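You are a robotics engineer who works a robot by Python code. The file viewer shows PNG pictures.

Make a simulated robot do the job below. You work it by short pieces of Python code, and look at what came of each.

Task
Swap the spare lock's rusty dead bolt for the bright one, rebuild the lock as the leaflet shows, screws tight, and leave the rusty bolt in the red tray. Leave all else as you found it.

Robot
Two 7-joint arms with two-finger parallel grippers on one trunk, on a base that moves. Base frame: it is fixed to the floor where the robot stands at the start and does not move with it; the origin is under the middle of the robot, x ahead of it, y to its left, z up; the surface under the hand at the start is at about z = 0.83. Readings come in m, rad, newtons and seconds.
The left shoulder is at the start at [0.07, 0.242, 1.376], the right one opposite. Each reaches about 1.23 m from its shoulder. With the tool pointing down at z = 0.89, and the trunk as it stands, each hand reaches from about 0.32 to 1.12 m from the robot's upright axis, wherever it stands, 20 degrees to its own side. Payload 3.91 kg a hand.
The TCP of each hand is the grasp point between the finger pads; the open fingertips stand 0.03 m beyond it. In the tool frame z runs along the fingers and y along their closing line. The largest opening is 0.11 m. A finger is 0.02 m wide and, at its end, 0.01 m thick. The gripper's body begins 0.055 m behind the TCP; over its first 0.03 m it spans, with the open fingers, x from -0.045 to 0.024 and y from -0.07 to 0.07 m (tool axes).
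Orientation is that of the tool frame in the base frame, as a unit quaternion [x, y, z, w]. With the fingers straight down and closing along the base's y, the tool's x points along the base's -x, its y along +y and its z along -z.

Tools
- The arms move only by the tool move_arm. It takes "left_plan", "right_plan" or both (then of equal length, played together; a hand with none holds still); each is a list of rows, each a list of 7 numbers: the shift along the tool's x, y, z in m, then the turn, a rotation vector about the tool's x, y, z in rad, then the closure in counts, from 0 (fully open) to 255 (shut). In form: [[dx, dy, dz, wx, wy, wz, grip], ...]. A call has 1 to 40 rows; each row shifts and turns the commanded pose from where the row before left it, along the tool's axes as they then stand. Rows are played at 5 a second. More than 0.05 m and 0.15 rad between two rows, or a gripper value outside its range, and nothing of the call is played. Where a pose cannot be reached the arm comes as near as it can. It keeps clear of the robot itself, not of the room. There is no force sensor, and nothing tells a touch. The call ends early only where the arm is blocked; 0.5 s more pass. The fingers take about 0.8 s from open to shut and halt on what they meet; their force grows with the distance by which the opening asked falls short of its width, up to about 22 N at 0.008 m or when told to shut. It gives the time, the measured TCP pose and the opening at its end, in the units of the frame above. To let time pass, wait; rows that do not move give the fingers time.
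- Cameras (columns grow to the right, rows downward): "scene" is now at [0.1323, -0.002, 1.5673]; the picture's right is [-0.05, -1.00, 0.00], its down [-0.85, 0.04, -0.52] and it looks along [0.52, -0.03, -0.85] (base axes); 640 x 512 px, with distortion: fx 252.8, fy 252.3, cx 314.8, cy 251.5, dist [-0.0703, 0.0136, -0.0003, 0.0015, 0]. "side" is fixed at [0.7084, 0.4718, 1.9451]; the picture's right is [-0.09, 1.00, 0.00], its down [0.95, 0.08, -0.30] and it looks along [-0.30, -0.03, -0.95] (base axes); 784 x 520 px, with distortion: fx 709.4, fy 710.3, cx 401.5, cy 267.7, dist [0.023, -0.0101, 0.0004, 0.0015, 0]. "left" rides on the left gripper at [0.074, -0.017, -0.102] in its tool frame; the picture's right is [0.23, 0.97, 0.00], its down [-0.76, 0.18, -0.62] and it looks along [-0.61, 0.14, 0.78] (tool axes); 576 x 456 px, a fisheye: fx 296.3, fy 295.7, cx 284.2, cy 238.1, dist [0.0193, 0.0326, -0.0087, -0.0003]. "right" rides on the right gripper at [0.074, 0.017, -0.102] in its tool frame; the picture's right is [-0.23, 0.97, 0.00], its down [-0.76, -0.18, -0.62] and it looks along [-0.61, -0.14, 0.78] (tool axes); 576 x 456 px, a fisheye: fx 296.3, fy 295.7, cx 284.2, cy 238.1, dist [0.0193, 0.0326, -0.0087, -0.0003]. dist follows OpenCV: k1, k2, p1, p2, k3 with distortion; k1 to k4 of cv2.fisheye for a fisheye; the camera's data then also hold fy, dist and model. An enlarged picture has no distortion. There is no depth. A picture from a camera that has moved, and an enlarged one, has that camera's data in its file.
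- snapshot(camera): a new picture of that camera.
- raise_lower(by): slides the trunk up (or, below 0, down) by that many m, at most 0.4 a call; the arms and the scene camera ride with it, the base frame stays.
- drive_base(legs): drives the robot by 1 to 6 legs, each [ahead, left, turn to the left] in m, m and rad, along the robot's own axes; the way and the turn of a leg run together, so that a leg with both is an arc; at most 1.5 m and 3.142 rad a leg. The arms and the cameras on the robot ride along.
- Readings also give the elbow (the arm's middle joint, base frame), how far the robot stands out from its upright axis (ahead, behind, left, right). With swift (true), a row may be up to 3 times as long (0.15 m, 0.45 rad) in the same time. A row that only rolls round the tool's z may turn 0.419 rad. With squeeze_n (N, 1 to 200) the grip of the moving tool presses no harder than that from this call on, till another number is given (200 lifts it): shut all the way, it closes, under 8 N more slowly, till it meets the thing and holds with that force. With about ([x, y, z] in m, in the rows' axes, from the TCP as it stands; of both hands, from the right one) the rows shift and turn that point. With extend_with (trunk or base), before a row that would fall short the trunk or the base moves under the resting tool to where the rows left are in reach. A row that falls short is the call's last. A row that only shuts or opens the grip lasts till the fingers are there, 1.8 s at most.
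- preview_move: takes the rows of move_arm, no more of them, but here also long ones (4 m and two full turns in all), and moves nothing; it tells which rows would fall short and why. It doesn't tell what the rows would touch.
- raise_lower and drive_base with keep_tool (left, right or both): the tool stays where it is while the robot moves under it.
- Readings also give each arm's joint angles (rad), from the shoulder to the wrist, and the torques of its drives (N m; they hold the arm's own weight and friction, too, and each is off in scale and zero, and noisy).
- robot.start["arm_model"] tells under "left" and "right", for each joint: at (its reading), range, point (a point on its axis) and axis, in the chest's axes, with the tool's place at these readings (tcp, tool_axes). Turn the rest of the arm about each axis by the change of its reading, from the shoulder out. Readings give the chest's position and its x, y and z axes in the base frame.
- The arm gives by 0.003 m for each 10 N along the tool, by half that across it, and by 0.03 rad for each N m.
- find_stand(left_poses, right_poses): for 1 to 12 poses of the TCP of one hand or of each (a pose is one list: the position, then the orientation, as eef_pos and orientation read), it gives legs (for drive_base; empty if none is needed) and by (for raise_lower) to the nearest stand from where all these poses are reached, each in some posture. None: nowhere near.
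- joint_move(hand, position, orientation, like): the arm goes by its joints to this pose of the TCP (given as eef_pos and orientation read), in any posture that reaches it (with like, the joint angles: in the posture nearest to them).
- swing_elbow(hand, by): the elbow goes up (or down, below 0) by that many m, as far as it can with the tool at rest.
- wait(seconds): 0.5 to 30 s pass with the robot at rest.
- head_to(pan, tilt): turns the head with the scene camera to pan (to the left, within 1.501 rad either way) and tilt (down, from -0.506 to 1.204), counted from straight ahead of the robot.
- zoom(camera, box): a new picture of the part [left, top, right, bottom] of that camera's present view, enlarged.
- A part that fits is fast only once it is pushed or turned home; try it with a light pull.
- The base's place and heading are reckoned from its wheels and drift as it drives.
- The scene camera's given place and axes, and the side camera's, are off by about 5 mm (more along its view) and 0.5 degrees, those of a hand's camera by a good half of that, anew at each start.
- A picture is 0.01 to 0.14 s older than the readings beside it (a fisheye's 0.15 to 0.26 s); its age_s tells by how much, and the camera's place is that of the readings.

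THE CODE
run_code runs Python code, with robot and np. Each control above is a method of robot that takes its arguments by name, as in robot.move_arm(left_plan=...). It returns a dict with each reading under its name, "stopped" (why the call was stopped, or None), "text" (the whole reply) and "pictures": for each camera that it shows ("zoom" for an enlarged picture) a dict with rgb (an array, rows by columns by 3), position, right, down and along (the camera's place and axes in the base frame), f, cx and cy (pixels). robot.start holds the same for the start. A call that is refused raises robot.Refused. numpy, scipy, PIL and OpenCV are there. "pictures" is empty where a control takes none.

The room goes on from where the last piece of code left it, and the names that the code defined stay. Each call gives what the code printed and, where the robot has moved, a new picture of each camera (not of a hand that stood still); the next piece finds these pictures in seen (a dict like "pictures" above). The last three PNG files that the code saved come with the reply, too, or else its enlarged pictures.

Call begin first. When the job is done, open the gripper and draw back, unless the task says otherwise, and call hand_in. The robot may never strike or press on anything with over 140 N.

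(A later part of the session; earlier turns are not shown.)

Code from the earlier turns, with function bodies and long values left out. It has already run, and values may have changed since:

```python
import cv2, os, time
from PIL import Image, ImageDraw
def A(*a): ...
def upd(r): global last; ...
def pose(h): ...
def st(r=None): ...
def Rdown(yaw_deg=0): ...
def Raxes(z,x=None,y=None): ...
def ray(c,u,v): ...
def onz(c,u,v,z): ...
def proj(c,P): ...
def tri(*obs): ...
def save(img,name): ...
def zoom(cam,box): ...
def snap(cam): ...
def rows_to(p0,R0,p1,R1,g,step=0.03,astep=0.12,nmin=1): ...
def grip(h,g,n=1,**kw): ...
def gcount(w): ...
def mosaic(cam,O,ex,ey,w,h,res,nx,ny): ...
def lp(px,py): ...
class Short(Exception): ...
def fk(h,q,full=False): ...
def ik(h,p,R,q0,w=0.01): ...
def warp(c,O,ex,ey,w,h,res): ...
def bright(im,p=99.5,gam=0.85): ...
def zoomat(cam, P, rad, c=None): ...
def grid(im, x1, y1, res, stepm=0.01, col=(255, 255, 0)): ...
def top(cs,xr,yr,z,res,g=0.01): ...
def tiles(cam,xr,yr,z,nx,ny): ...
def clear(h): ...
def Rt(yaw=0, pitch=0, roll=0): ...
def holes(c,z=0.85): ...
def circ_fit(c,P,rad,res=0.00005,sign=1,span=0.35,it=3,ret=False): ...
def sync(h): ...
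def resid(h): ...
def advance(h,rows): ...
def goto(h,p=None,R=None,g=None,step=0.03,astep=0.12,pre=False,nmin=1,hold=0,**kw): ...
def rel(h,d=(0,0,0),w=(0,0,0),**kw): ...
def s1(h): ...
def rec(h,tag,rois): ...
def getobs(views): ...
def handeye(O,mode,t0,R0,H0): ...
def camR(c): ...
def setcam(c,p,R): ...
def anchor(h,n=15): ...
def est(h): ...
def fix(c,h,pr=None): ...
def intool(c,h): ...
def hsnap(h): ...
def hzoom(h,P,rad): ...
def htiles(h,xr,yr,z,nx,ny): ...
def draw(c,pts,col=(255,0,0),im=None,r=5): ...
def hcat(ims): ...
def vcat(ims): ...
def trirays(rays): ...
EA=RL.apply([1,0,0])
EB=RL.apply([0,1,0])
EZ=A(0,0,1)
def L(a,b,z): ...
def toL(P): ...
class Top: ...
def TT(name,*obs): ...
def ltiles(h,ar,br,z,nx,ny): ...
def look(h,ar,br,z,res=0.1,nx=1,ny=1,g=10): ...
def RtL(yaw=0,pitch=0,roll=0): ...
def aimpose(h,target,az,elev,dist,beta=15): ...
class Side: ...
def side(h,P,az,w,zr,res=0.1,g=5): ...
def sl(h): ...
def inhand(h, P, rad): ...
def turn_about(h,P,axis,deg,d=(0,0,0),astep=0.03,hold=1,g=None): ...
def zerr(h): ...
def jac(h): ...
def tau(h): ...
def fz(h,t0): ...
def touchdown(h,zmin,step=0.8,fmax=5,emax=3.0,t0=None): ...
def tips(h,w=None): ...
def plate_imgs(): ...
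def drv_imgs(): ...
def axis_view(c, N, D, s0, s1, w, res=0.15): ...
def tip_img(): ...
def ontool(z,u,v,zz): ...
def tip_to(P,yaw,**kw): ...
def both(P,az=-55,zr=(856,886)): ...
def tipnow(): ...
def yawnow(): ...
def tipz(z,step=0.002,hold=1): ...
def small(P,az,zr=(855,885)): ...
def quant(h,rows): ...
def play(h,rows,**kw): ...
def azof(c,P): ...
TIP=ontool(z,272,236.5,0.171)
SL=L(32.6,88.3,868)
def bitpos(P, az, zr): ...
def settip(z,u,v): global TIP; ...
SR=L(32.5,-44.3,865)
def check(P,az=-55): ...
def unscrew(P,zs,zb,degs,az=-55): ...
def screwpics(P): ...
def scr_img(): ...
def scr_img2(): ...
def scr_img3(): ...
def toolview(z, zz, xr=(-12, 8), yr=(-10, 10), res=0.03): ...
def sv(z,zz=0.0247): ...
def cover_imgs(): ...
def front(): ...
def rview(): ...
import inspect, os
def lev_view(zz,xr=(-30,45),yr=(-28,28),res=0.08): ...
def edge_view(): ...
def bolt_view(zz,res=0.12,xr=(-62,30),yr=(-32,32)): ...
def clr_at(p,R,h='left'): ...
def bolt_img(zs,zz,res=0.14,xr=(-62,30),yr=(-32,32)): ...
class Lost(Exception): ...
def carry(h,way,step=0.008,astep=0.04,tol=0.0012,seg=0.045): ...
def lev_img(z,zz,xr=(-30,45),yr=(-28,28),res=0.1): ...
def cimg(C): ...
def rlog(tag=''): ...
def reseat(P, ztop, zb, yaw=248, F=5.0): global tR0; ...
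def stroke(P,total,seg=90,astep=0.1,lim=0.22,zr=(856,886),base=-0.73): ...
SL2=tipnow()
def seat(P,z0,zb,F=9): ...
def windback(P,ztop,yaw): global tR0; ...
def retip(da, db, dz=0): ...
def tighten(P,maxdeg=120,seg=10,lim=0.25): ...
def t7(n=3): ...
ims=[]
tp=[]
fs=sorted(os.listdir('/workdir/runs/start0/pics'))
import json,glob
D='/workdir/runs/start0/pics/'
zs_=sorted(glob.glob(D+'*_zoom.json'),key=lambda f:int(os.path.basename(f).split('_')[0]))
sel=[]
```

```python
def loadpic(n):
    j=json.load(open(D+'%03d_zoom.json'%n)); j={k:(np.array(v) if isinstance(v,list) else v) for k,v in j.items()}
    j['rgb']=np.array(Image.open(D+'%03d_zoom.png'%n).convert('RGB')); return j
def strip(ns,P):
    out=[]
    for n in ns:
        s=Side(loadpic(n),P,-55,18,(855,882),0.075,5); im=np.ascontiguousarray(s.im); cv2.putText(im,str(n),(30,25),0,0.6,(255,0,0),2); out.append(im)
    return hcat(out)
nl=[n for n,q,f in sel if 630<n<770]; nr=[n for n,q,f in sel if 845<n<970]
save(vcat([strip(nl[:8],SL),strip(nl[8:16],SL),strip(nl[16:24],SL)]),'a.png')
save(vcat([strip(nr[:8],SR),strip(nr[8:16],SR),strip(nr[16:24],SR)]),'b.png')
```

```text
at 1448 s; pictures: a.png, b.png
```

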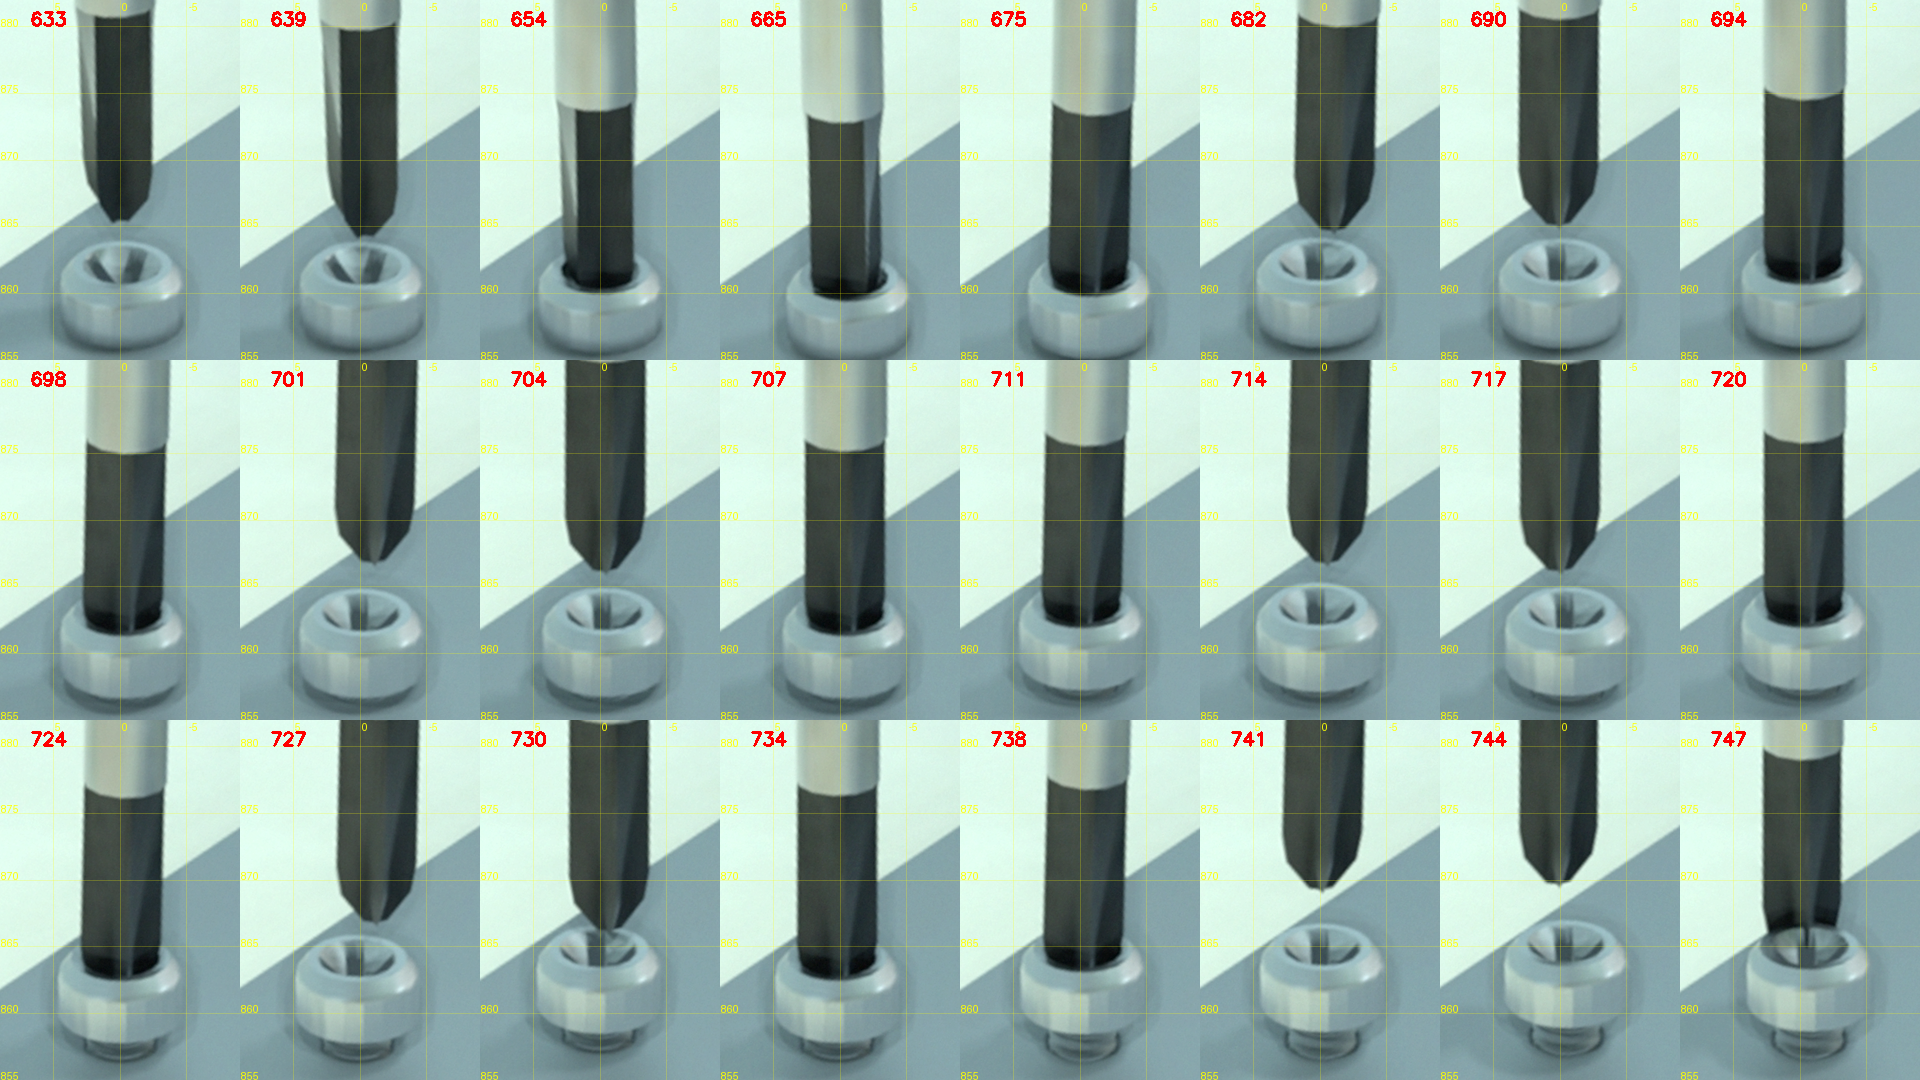

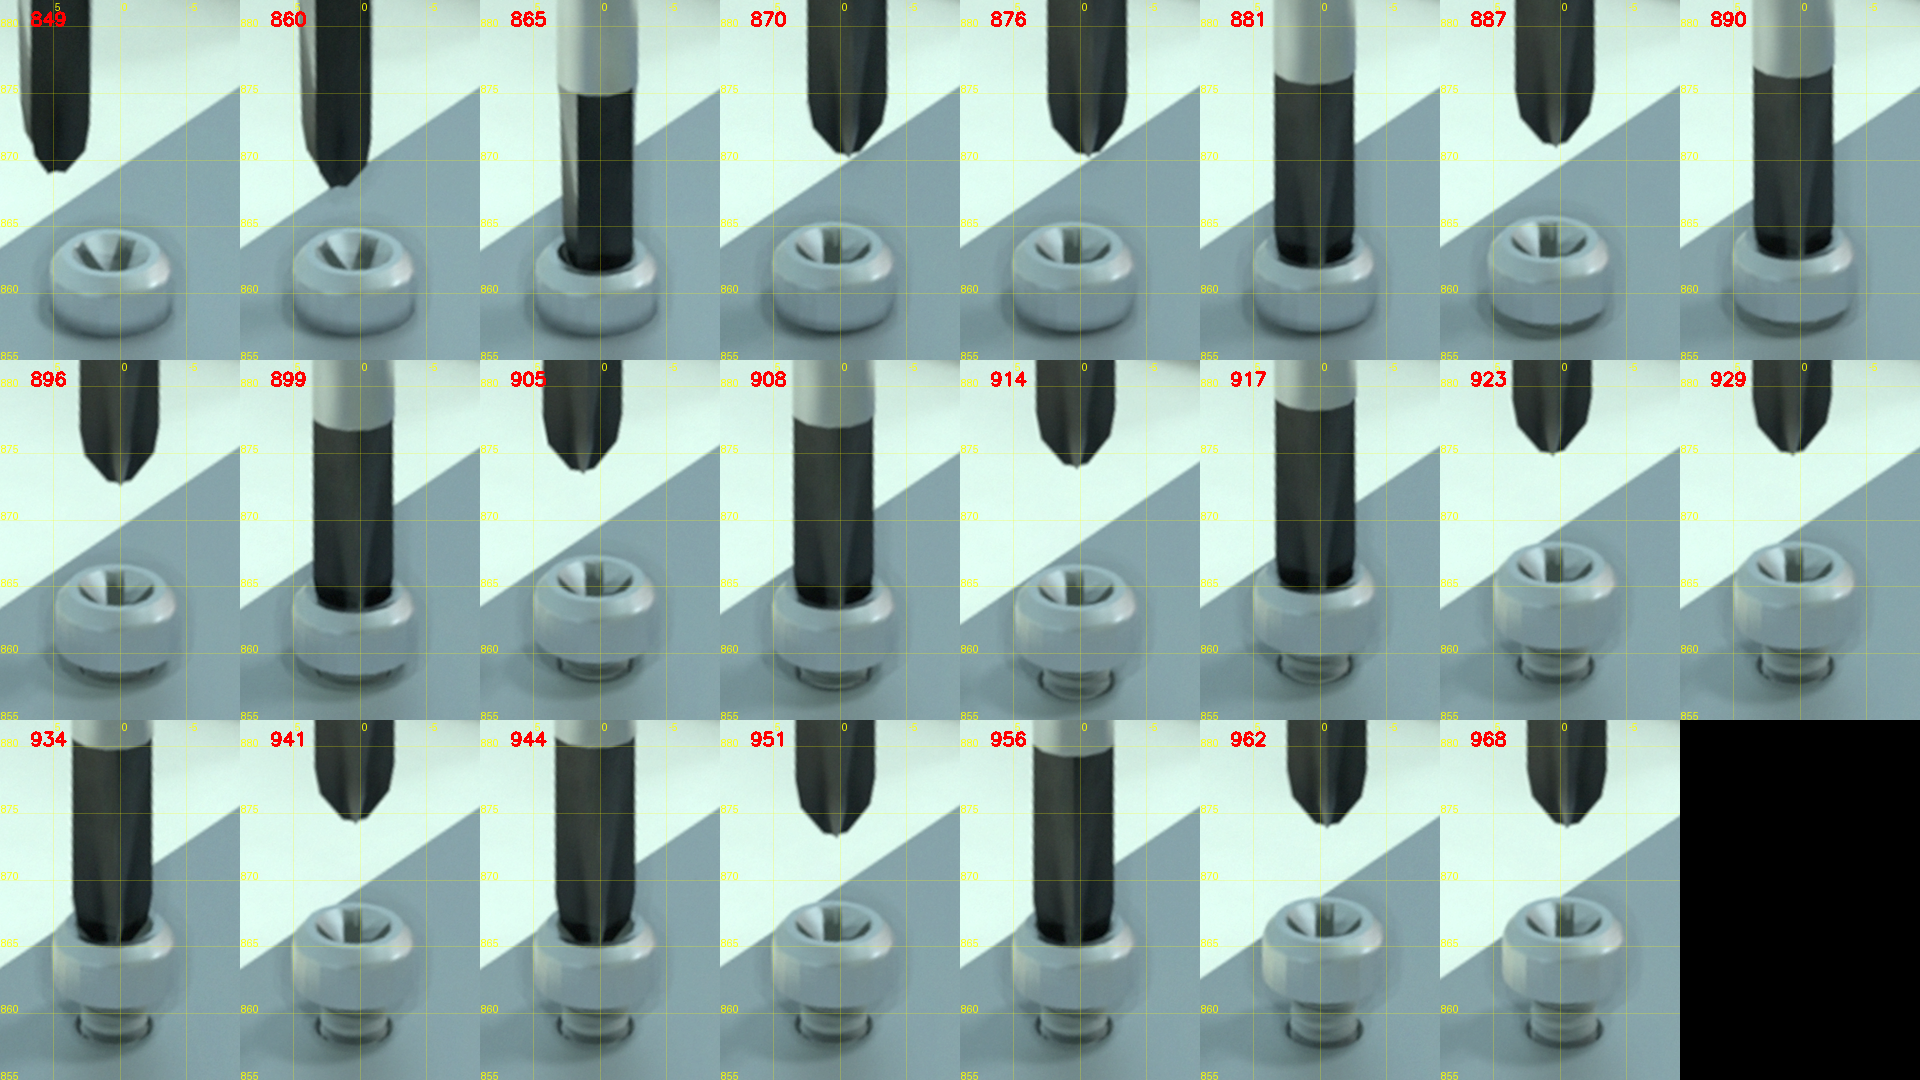

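```python
turn_about('right',tipnow(),EZ,3,astep=0.06,hold=1)
tipz(872,step=0.002,hold=3); rlog()
c=zoomat('left',L(32.6,88.3,866),0.016)
sA=Side(c,SL,-55,18,(853,872),0.03,1); sB=Side(loadpic(633),SL,-55,18,(853,872),0.03,1)
save(hcat([sA.im,sB.im,bright(tip_img()['rgb'])]),'a.png')
save(check(SL2),'b.png')
```

```text
tip [ 33.4  90.  872. ] yaw -54 zerr -0.1 F 1.2 tau7 -0.78 yawerr 12 open 0.0315
at 1451 s; pictures: scene, right, side, a.png, b.png
```

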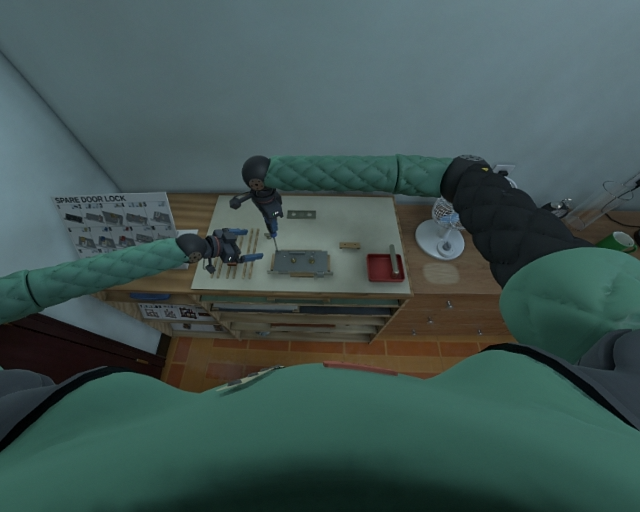

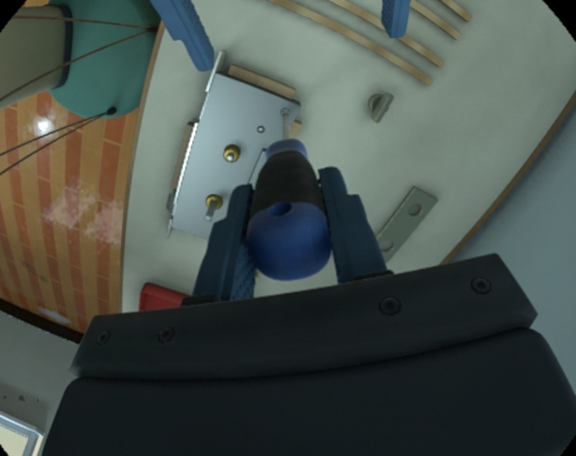

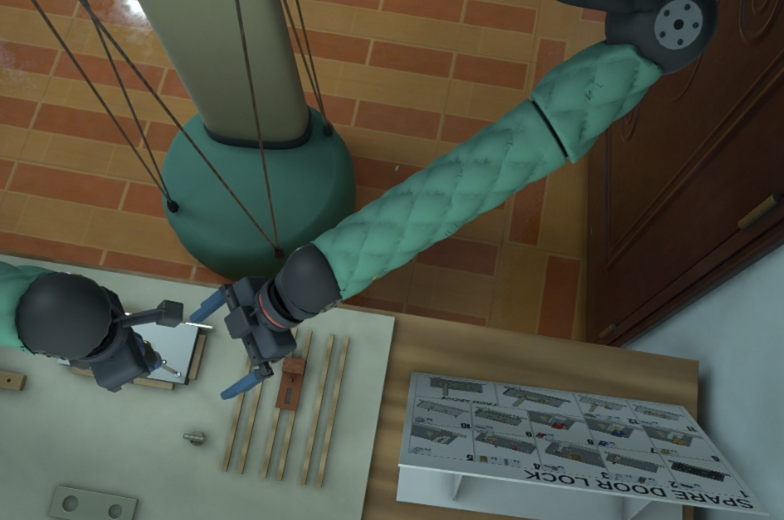

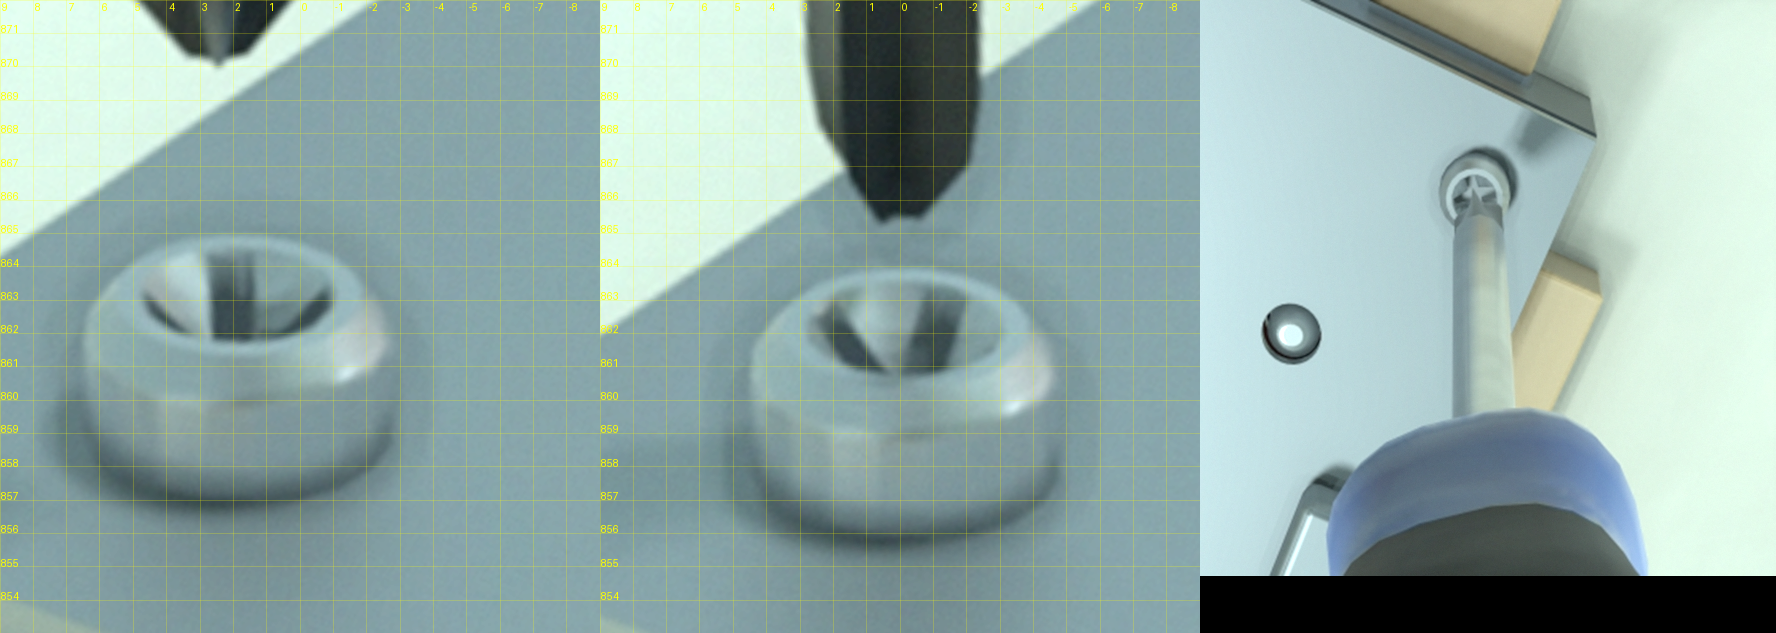

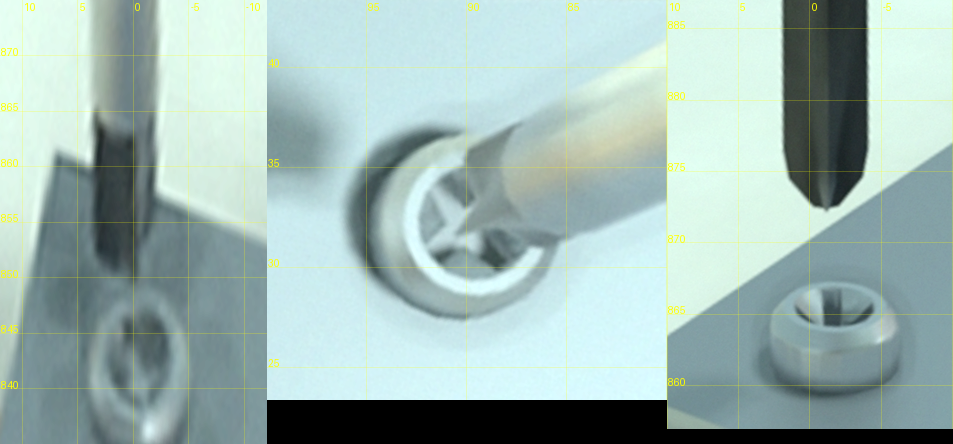

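```python
tipz(905,step=0.006)
tip_to(L(33,20,905),36,step=0.012,astep=0.1)
tip_to(L(33.2,-43.2,905),126,step=0.012,astep=0.1)
po,Ro=aimpose('left',L(40,-45,890),-55,20,0.235)
goto('left',po,Ro,step=0.02,hold=1); sl('left')
tip_to(L(33.2,-43.2,885),214,step=0.012,astep=0.1)
tipz(873,step=0.003,hold=3); tR0=tau('right'); rlog(); sl('right')
SR2=L(33.2,-43.2,867.5)
save(hcat([check(SR2),bright(tip_img()['rgb'])[:430]]),'a.png')
```

```text
left L [ -2.5  45.4 971. ] x [-0.33   0.47  -0.819] z [ 0.47  -0.671 -0.574] err [ 2.2  0.2 -0.9] [-2.  0.  1.] open 0.1098 q [ 0.55  0.88 -1.2   2.07  0.68 -0.5   0.16] elb [0.2  0.63 1.17] clr 0.23 t 1462.4
 tip [ 33.2 -43.2 873. ] yaw 214 zerr -0.8 F -0.0 tau7 -0.76 yawerr 9 open 0.0315
right L [  33.5  -43.5 1056. ] x [ 0.829  0.559 -0.   ] z [-0. -0. -1.] err [ 2.4 -0.3 -0.8] [-4. -2.  9.] open 0.0315 q [ 1.5   0.52 -1.94  1.96  1.34 -1.22 -2.17] elb [ 0.47 -0.48  1.43] clr 0.22 t 1467.5
at 1468 s; pictures: scene, right, left, side, a.png
```

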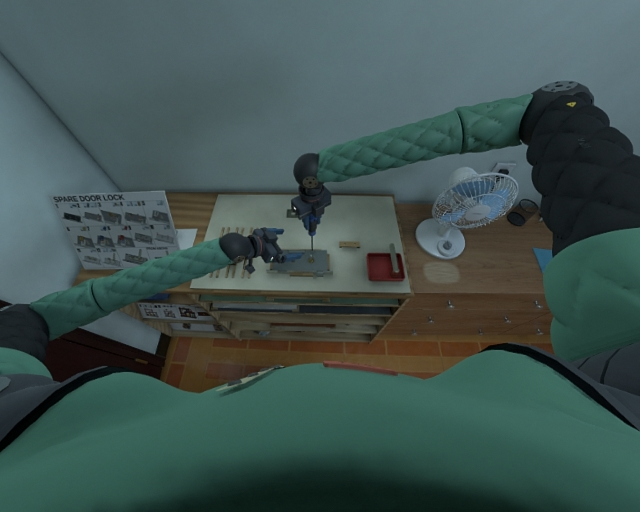

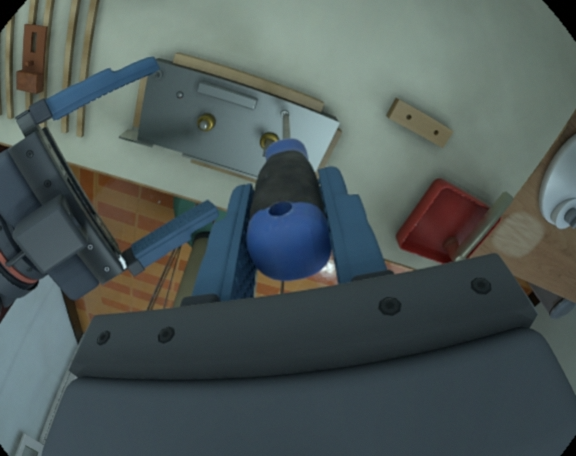

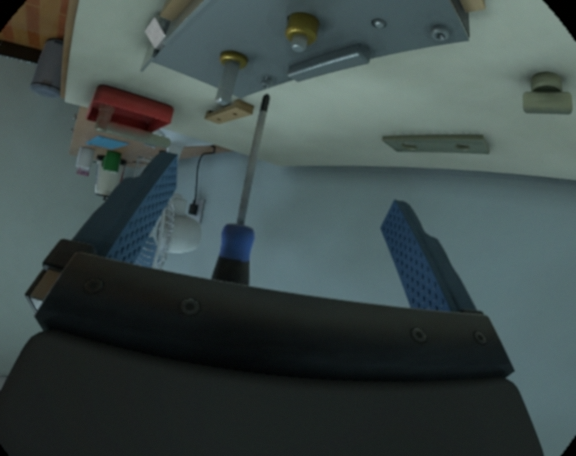

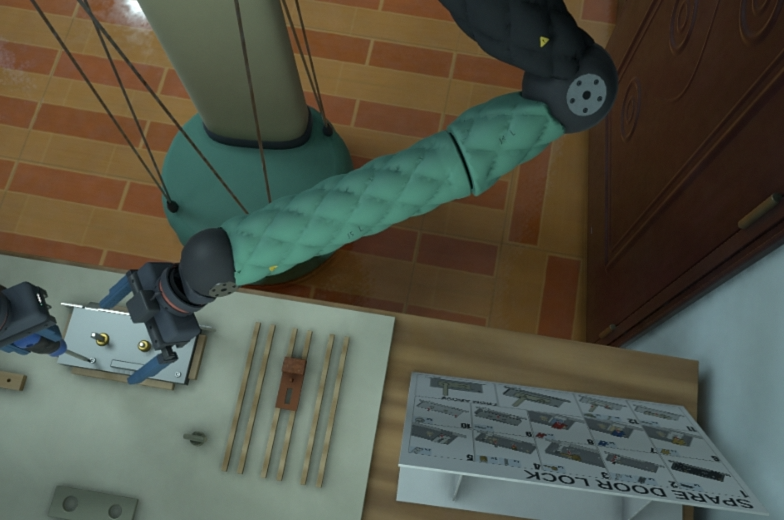

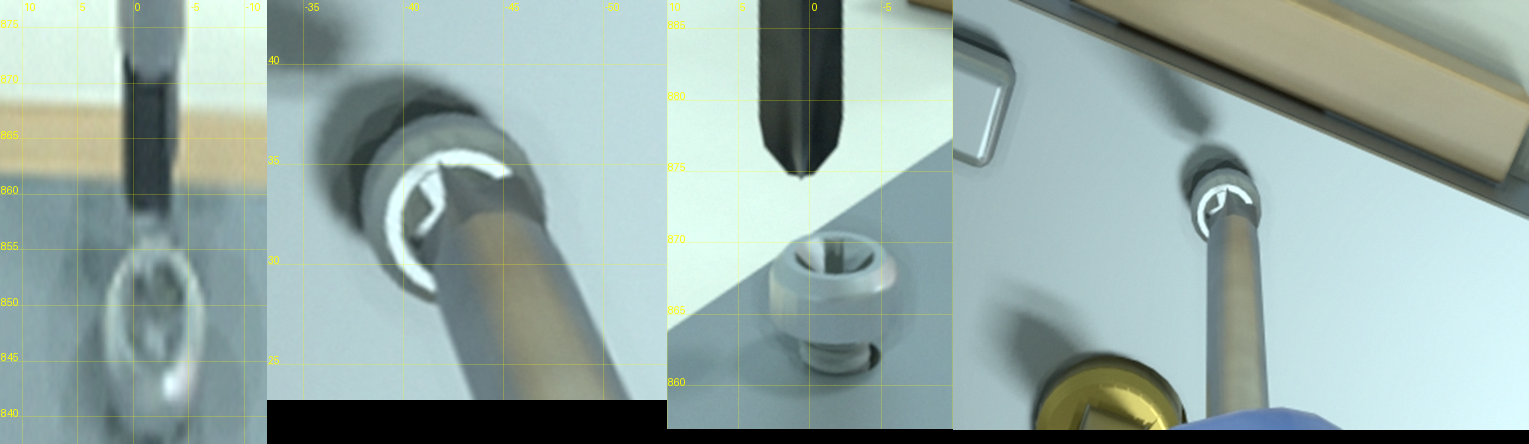

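```python
retip(1.5,0)
SR2=SR2+EA*-0.001+EB*-0.0003
tip_to(A(SR2[0],SR2[1],0.872),214,step=0.001,hold=1)
tipz(869,step=0.001,hold=3); tR0=tau('right'); rlog()
save(hcat([check(SR2),bright(tip_img()['rgb'])[:430]]),'a.png')
```

```text
TIP [  1.1   0.4 183. ]
 tip [ 32.2 -43.5 869. ] yaw 214 zerr 0.2 F -0.0 tau7 -0.73 yawerr 9 open 0.0315
at 1470 s; pictures: scene, right, side, a.png
```

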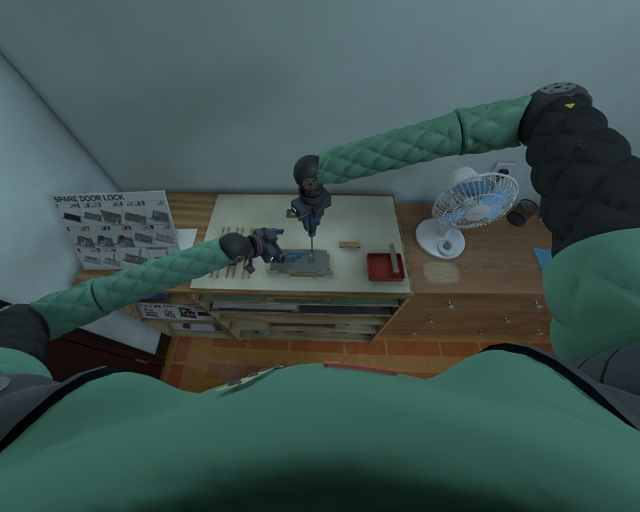

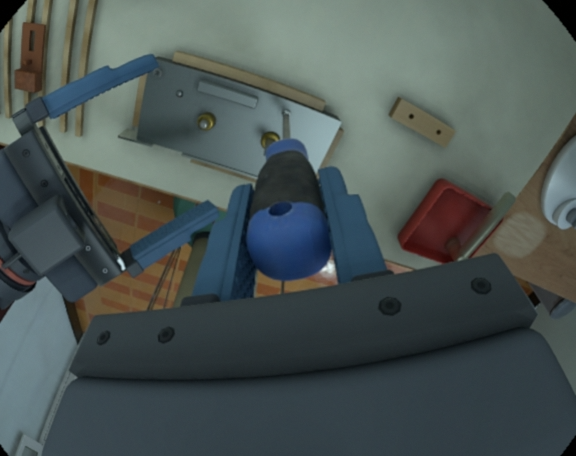

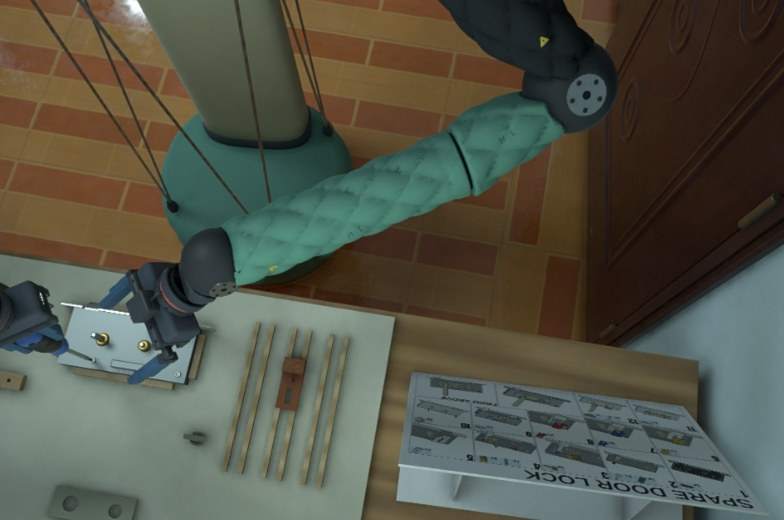

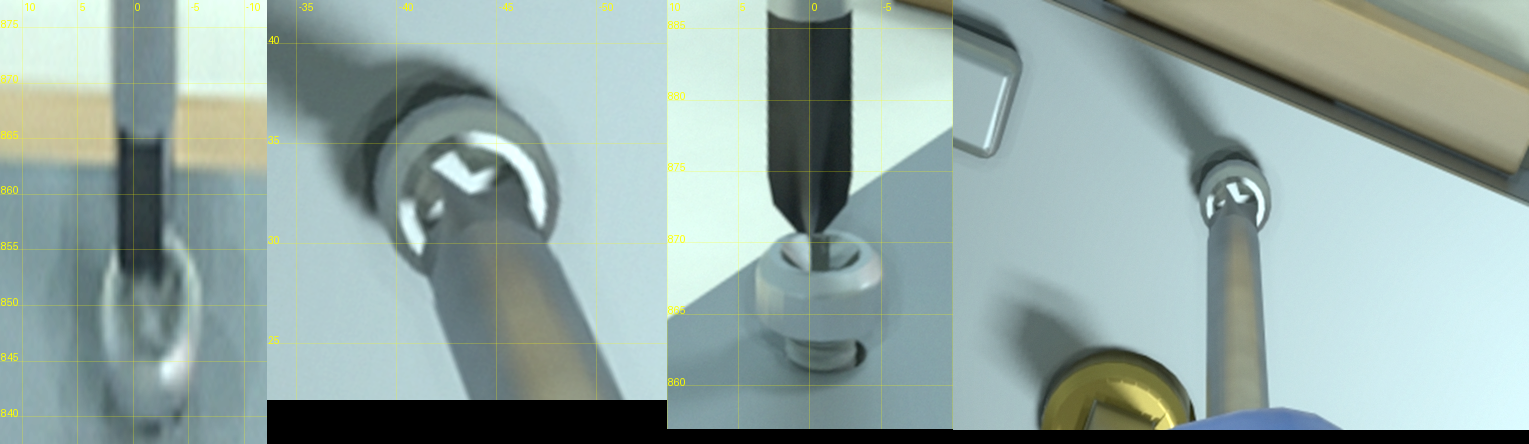

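```python
import inspect
print(toL(SR2), TIP, yawnow(), toL(tipnow()))
```

```text
[ 32.2 -43.5 867.5] [0.0011 0.0004 0.183 ] 213.99974927925115 [ 32.2114 -43.5479 868.9519]
at 1470 s; pictures: none, as the robot has not moved
```

```python
SR2=L(32.1,-44.3,867.5)
tip_to(A(SR2[0],SR2[1],0.869),214,step=0.001,hold=3); tR0=tau('right'); rlog()
save(hcat([check(SR2),bright(tip_img()['rgb'])[:430]]),'a.png')
```

```text
tip [ 32.  -44.4 869. ] yaw 214 zerr -0.2 F -0.0 tau7 -0.75 yawerr 9 open 0.0315
at 1471 s; pictures: scene, side, a.png
```

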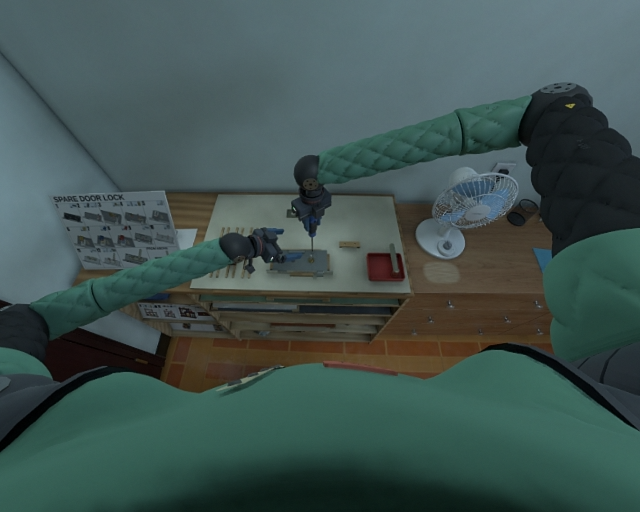

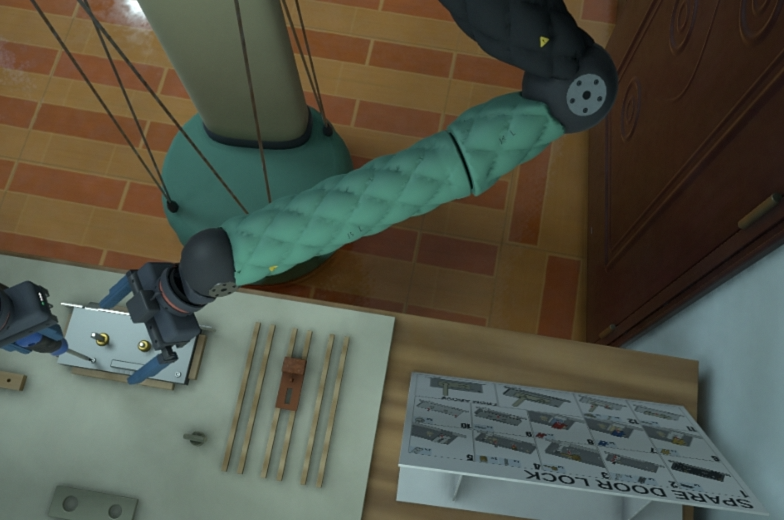

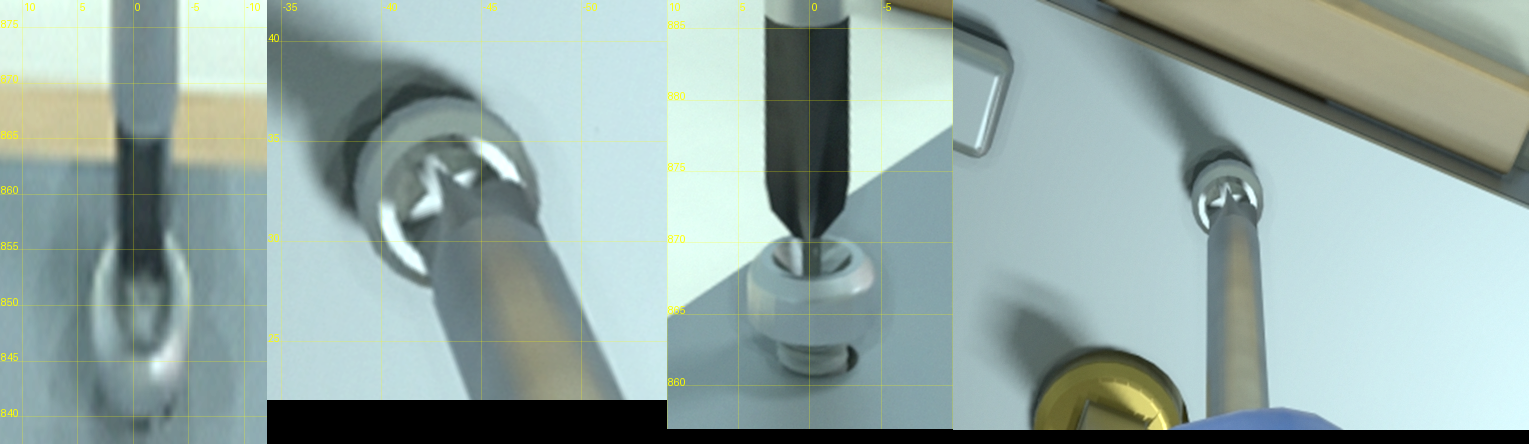

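```python
ok,ims=seat(SR2,865,880.7,F=5); print(ok)
save(hcat(ims+[check(SR2)]),'a.png')
```

```text
seat tip [ 32.  -44.4 863.2] yaw 214 zerr 1.9 F 4.2 tau7 -0.79 yawerr 9 open 0.0315
bit (np.float64(-0.13500000000000156), np.float64(880.97)) expect 880.7
True
at 1473 s; pictures: scene, right, side, a.png
```

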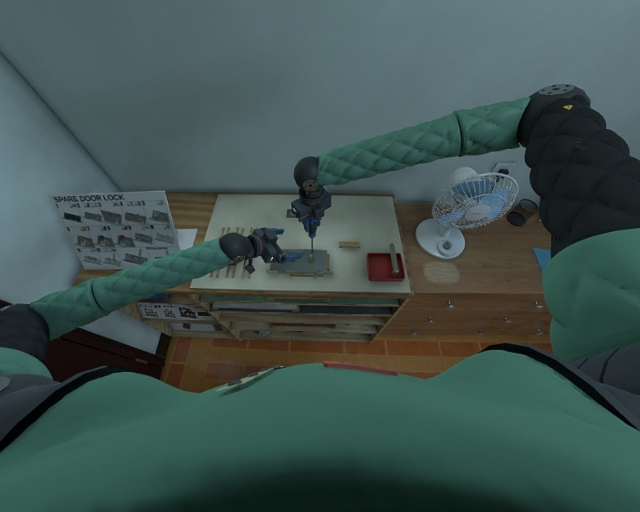

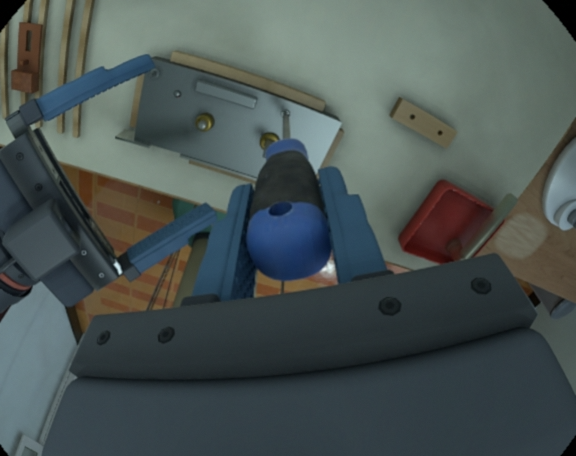

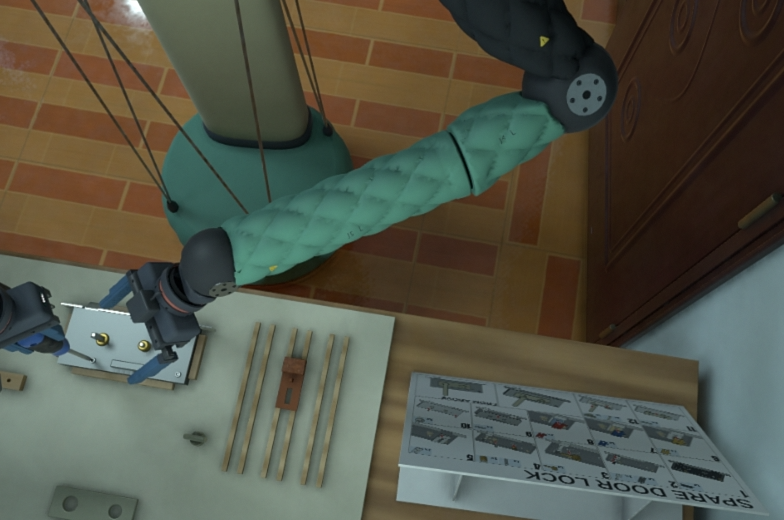

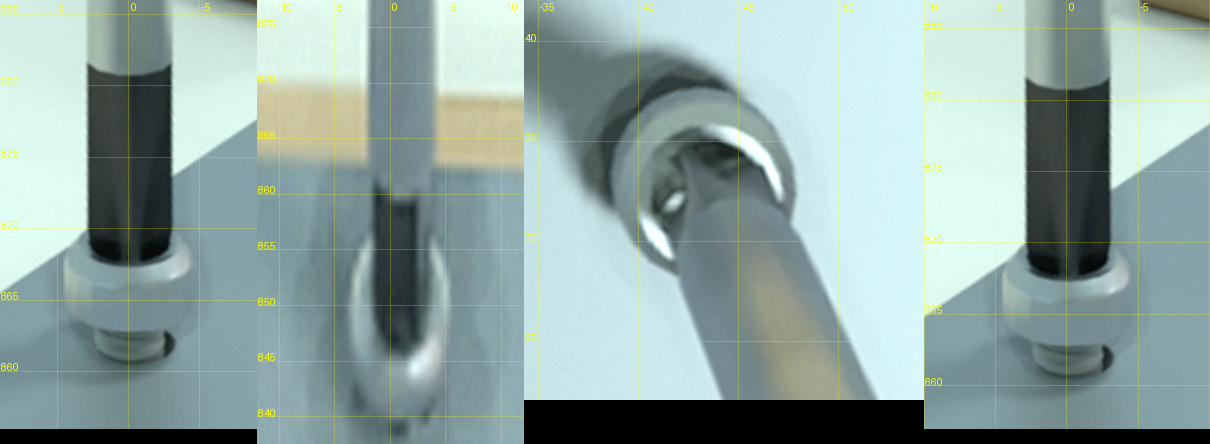

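```python
ims,hit=stroke(SR2,277,277/3); print(hit, bitpos(SR2,-55,(855,890))[:2])
w=windback(SR2,867,214)
save(vcat([hcat(ims),w]),'a.png')
```

```text
s0 tip [ 32.1 -44.5 863. ] yaw 122 zerr 1.3 F 4.7 tau7 -0.85 yawerr 12 open 0.0315
s1 tip [ 32.1 -44.5 862.8] yaw 29 zerr 1.4 F 8.2 tau7 -0.76 yawerr 13 open 0.0315
s2 tip [ 32.1 -44.5 862.6] yaw -63 zerr 1.3 F 6.6 tau7 -0.72 yawerr 12 open 0.0315
False (np.float64(-0.20500000000000007), np.float64(880.62))
 tip [ 32.  -44.3 869. ] yaw 214 zerr -0.8 F -0.0 tau7 -0.77 yawerr 13 open 0.0315
at 1495 s; pictures: scene, right, side, a.png
```

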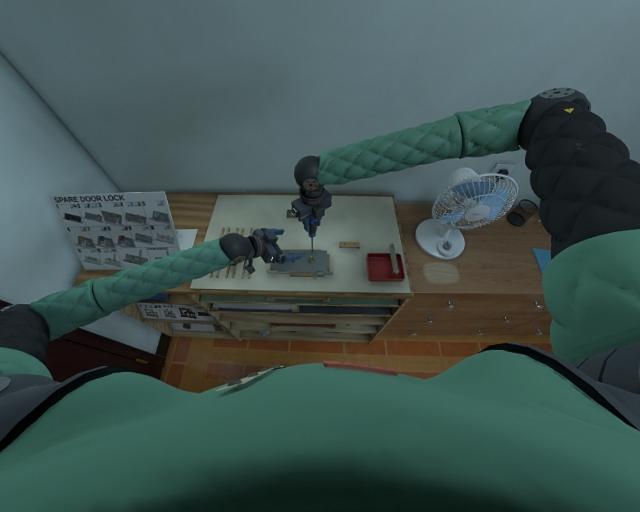

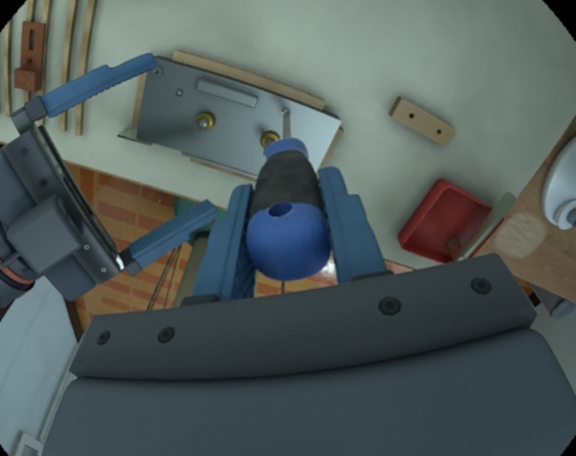

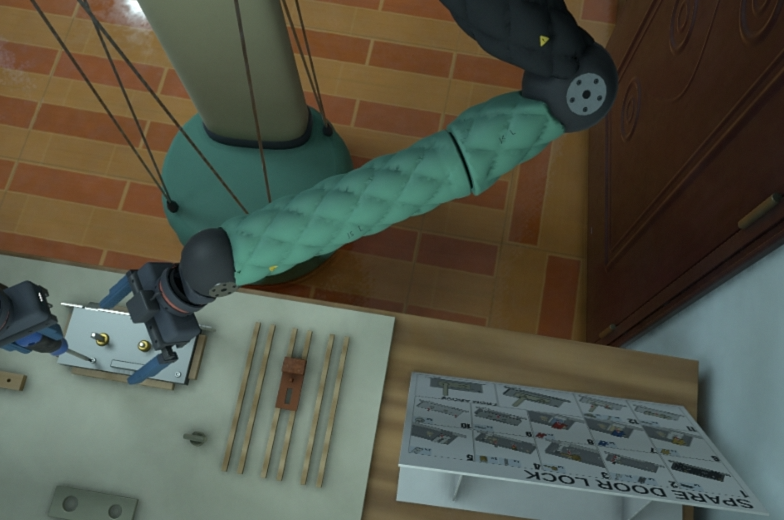

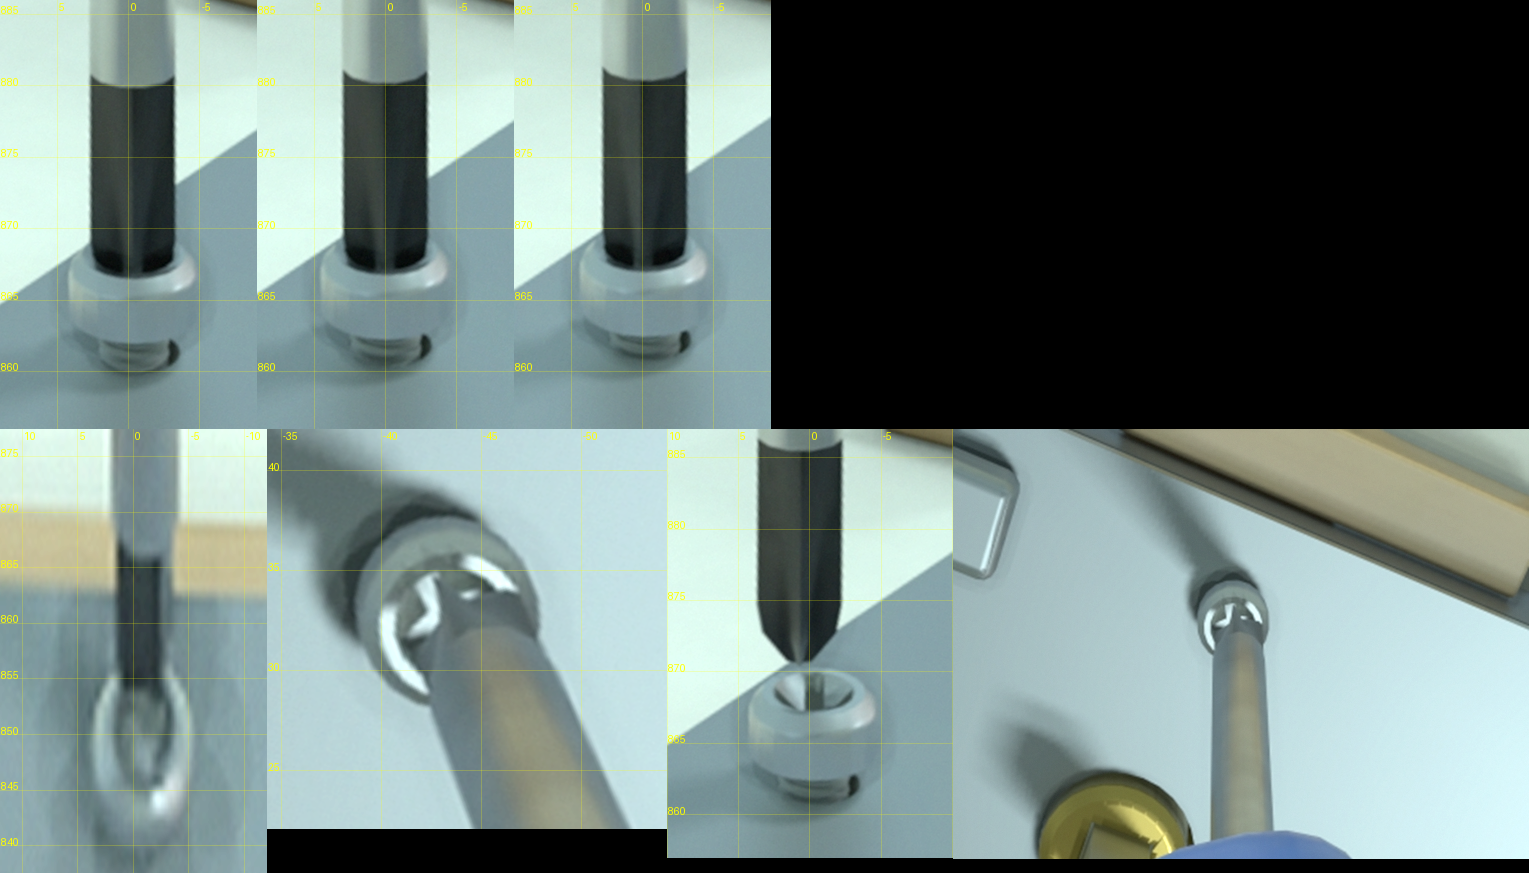

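```python
retip(0.8,0.2,0.2)
tip_to(A(SR2[0],SR2[1],0.8685),214,step=0.001,hold=3); tR0=tau('right'); pre=check(SR2)
ok,ims=seat(SR2,864.5,880.3,F=5); print(ok)
if ok:
    i2,hit=stroke(SR2,277,277/3); print(hit, bitpos(SR2,-55,(855,890))[:2])
    w=windback(SR2,866.3,214)
    save(vcat([hcat([pre]+ims+i2[-1:]),w]),'a.png')
else: save(hcat([pre]+ims),'a.png')
```

```text
TIP [  1.9   0.7 182.8]
seat tip [ 32.1 -44.4 861.8] yaw 214 zerr 2.0 F 3.9 tau7 -0.68 yawerr 19 open 0.0315
bit (np.float64(-0.06500000000000128), np.float64(880.34)) expect 880.3
True
s0 tip [ 32.  -44.4 861.6] yaw 122 zerr 2.4 F 6.2 tau7 -0.67 yawerr 17 open 0.0315
s1 tip [ 32.  -44.5 861.4] yaw 29 zerr 2.9 F 5.8 tau7 -0.68 yawerr 17 open 0.0315
s2 tip [ 31.9 -44.6 861.2] yaw -63 zerr 2.1 F 8.2 tau7 -0.85 yawerr 22 open 0.0315
False (np.float64(-0.3100000000000005), np.float64(879.71))
 tip [ 32.1 -44.3 868.3] yaw 214 zerr -0.4 F -0.0 tau7 -0.76 yawerr 19 open 0.0315
at 1521 s; pictures: scene, side, a.png
```

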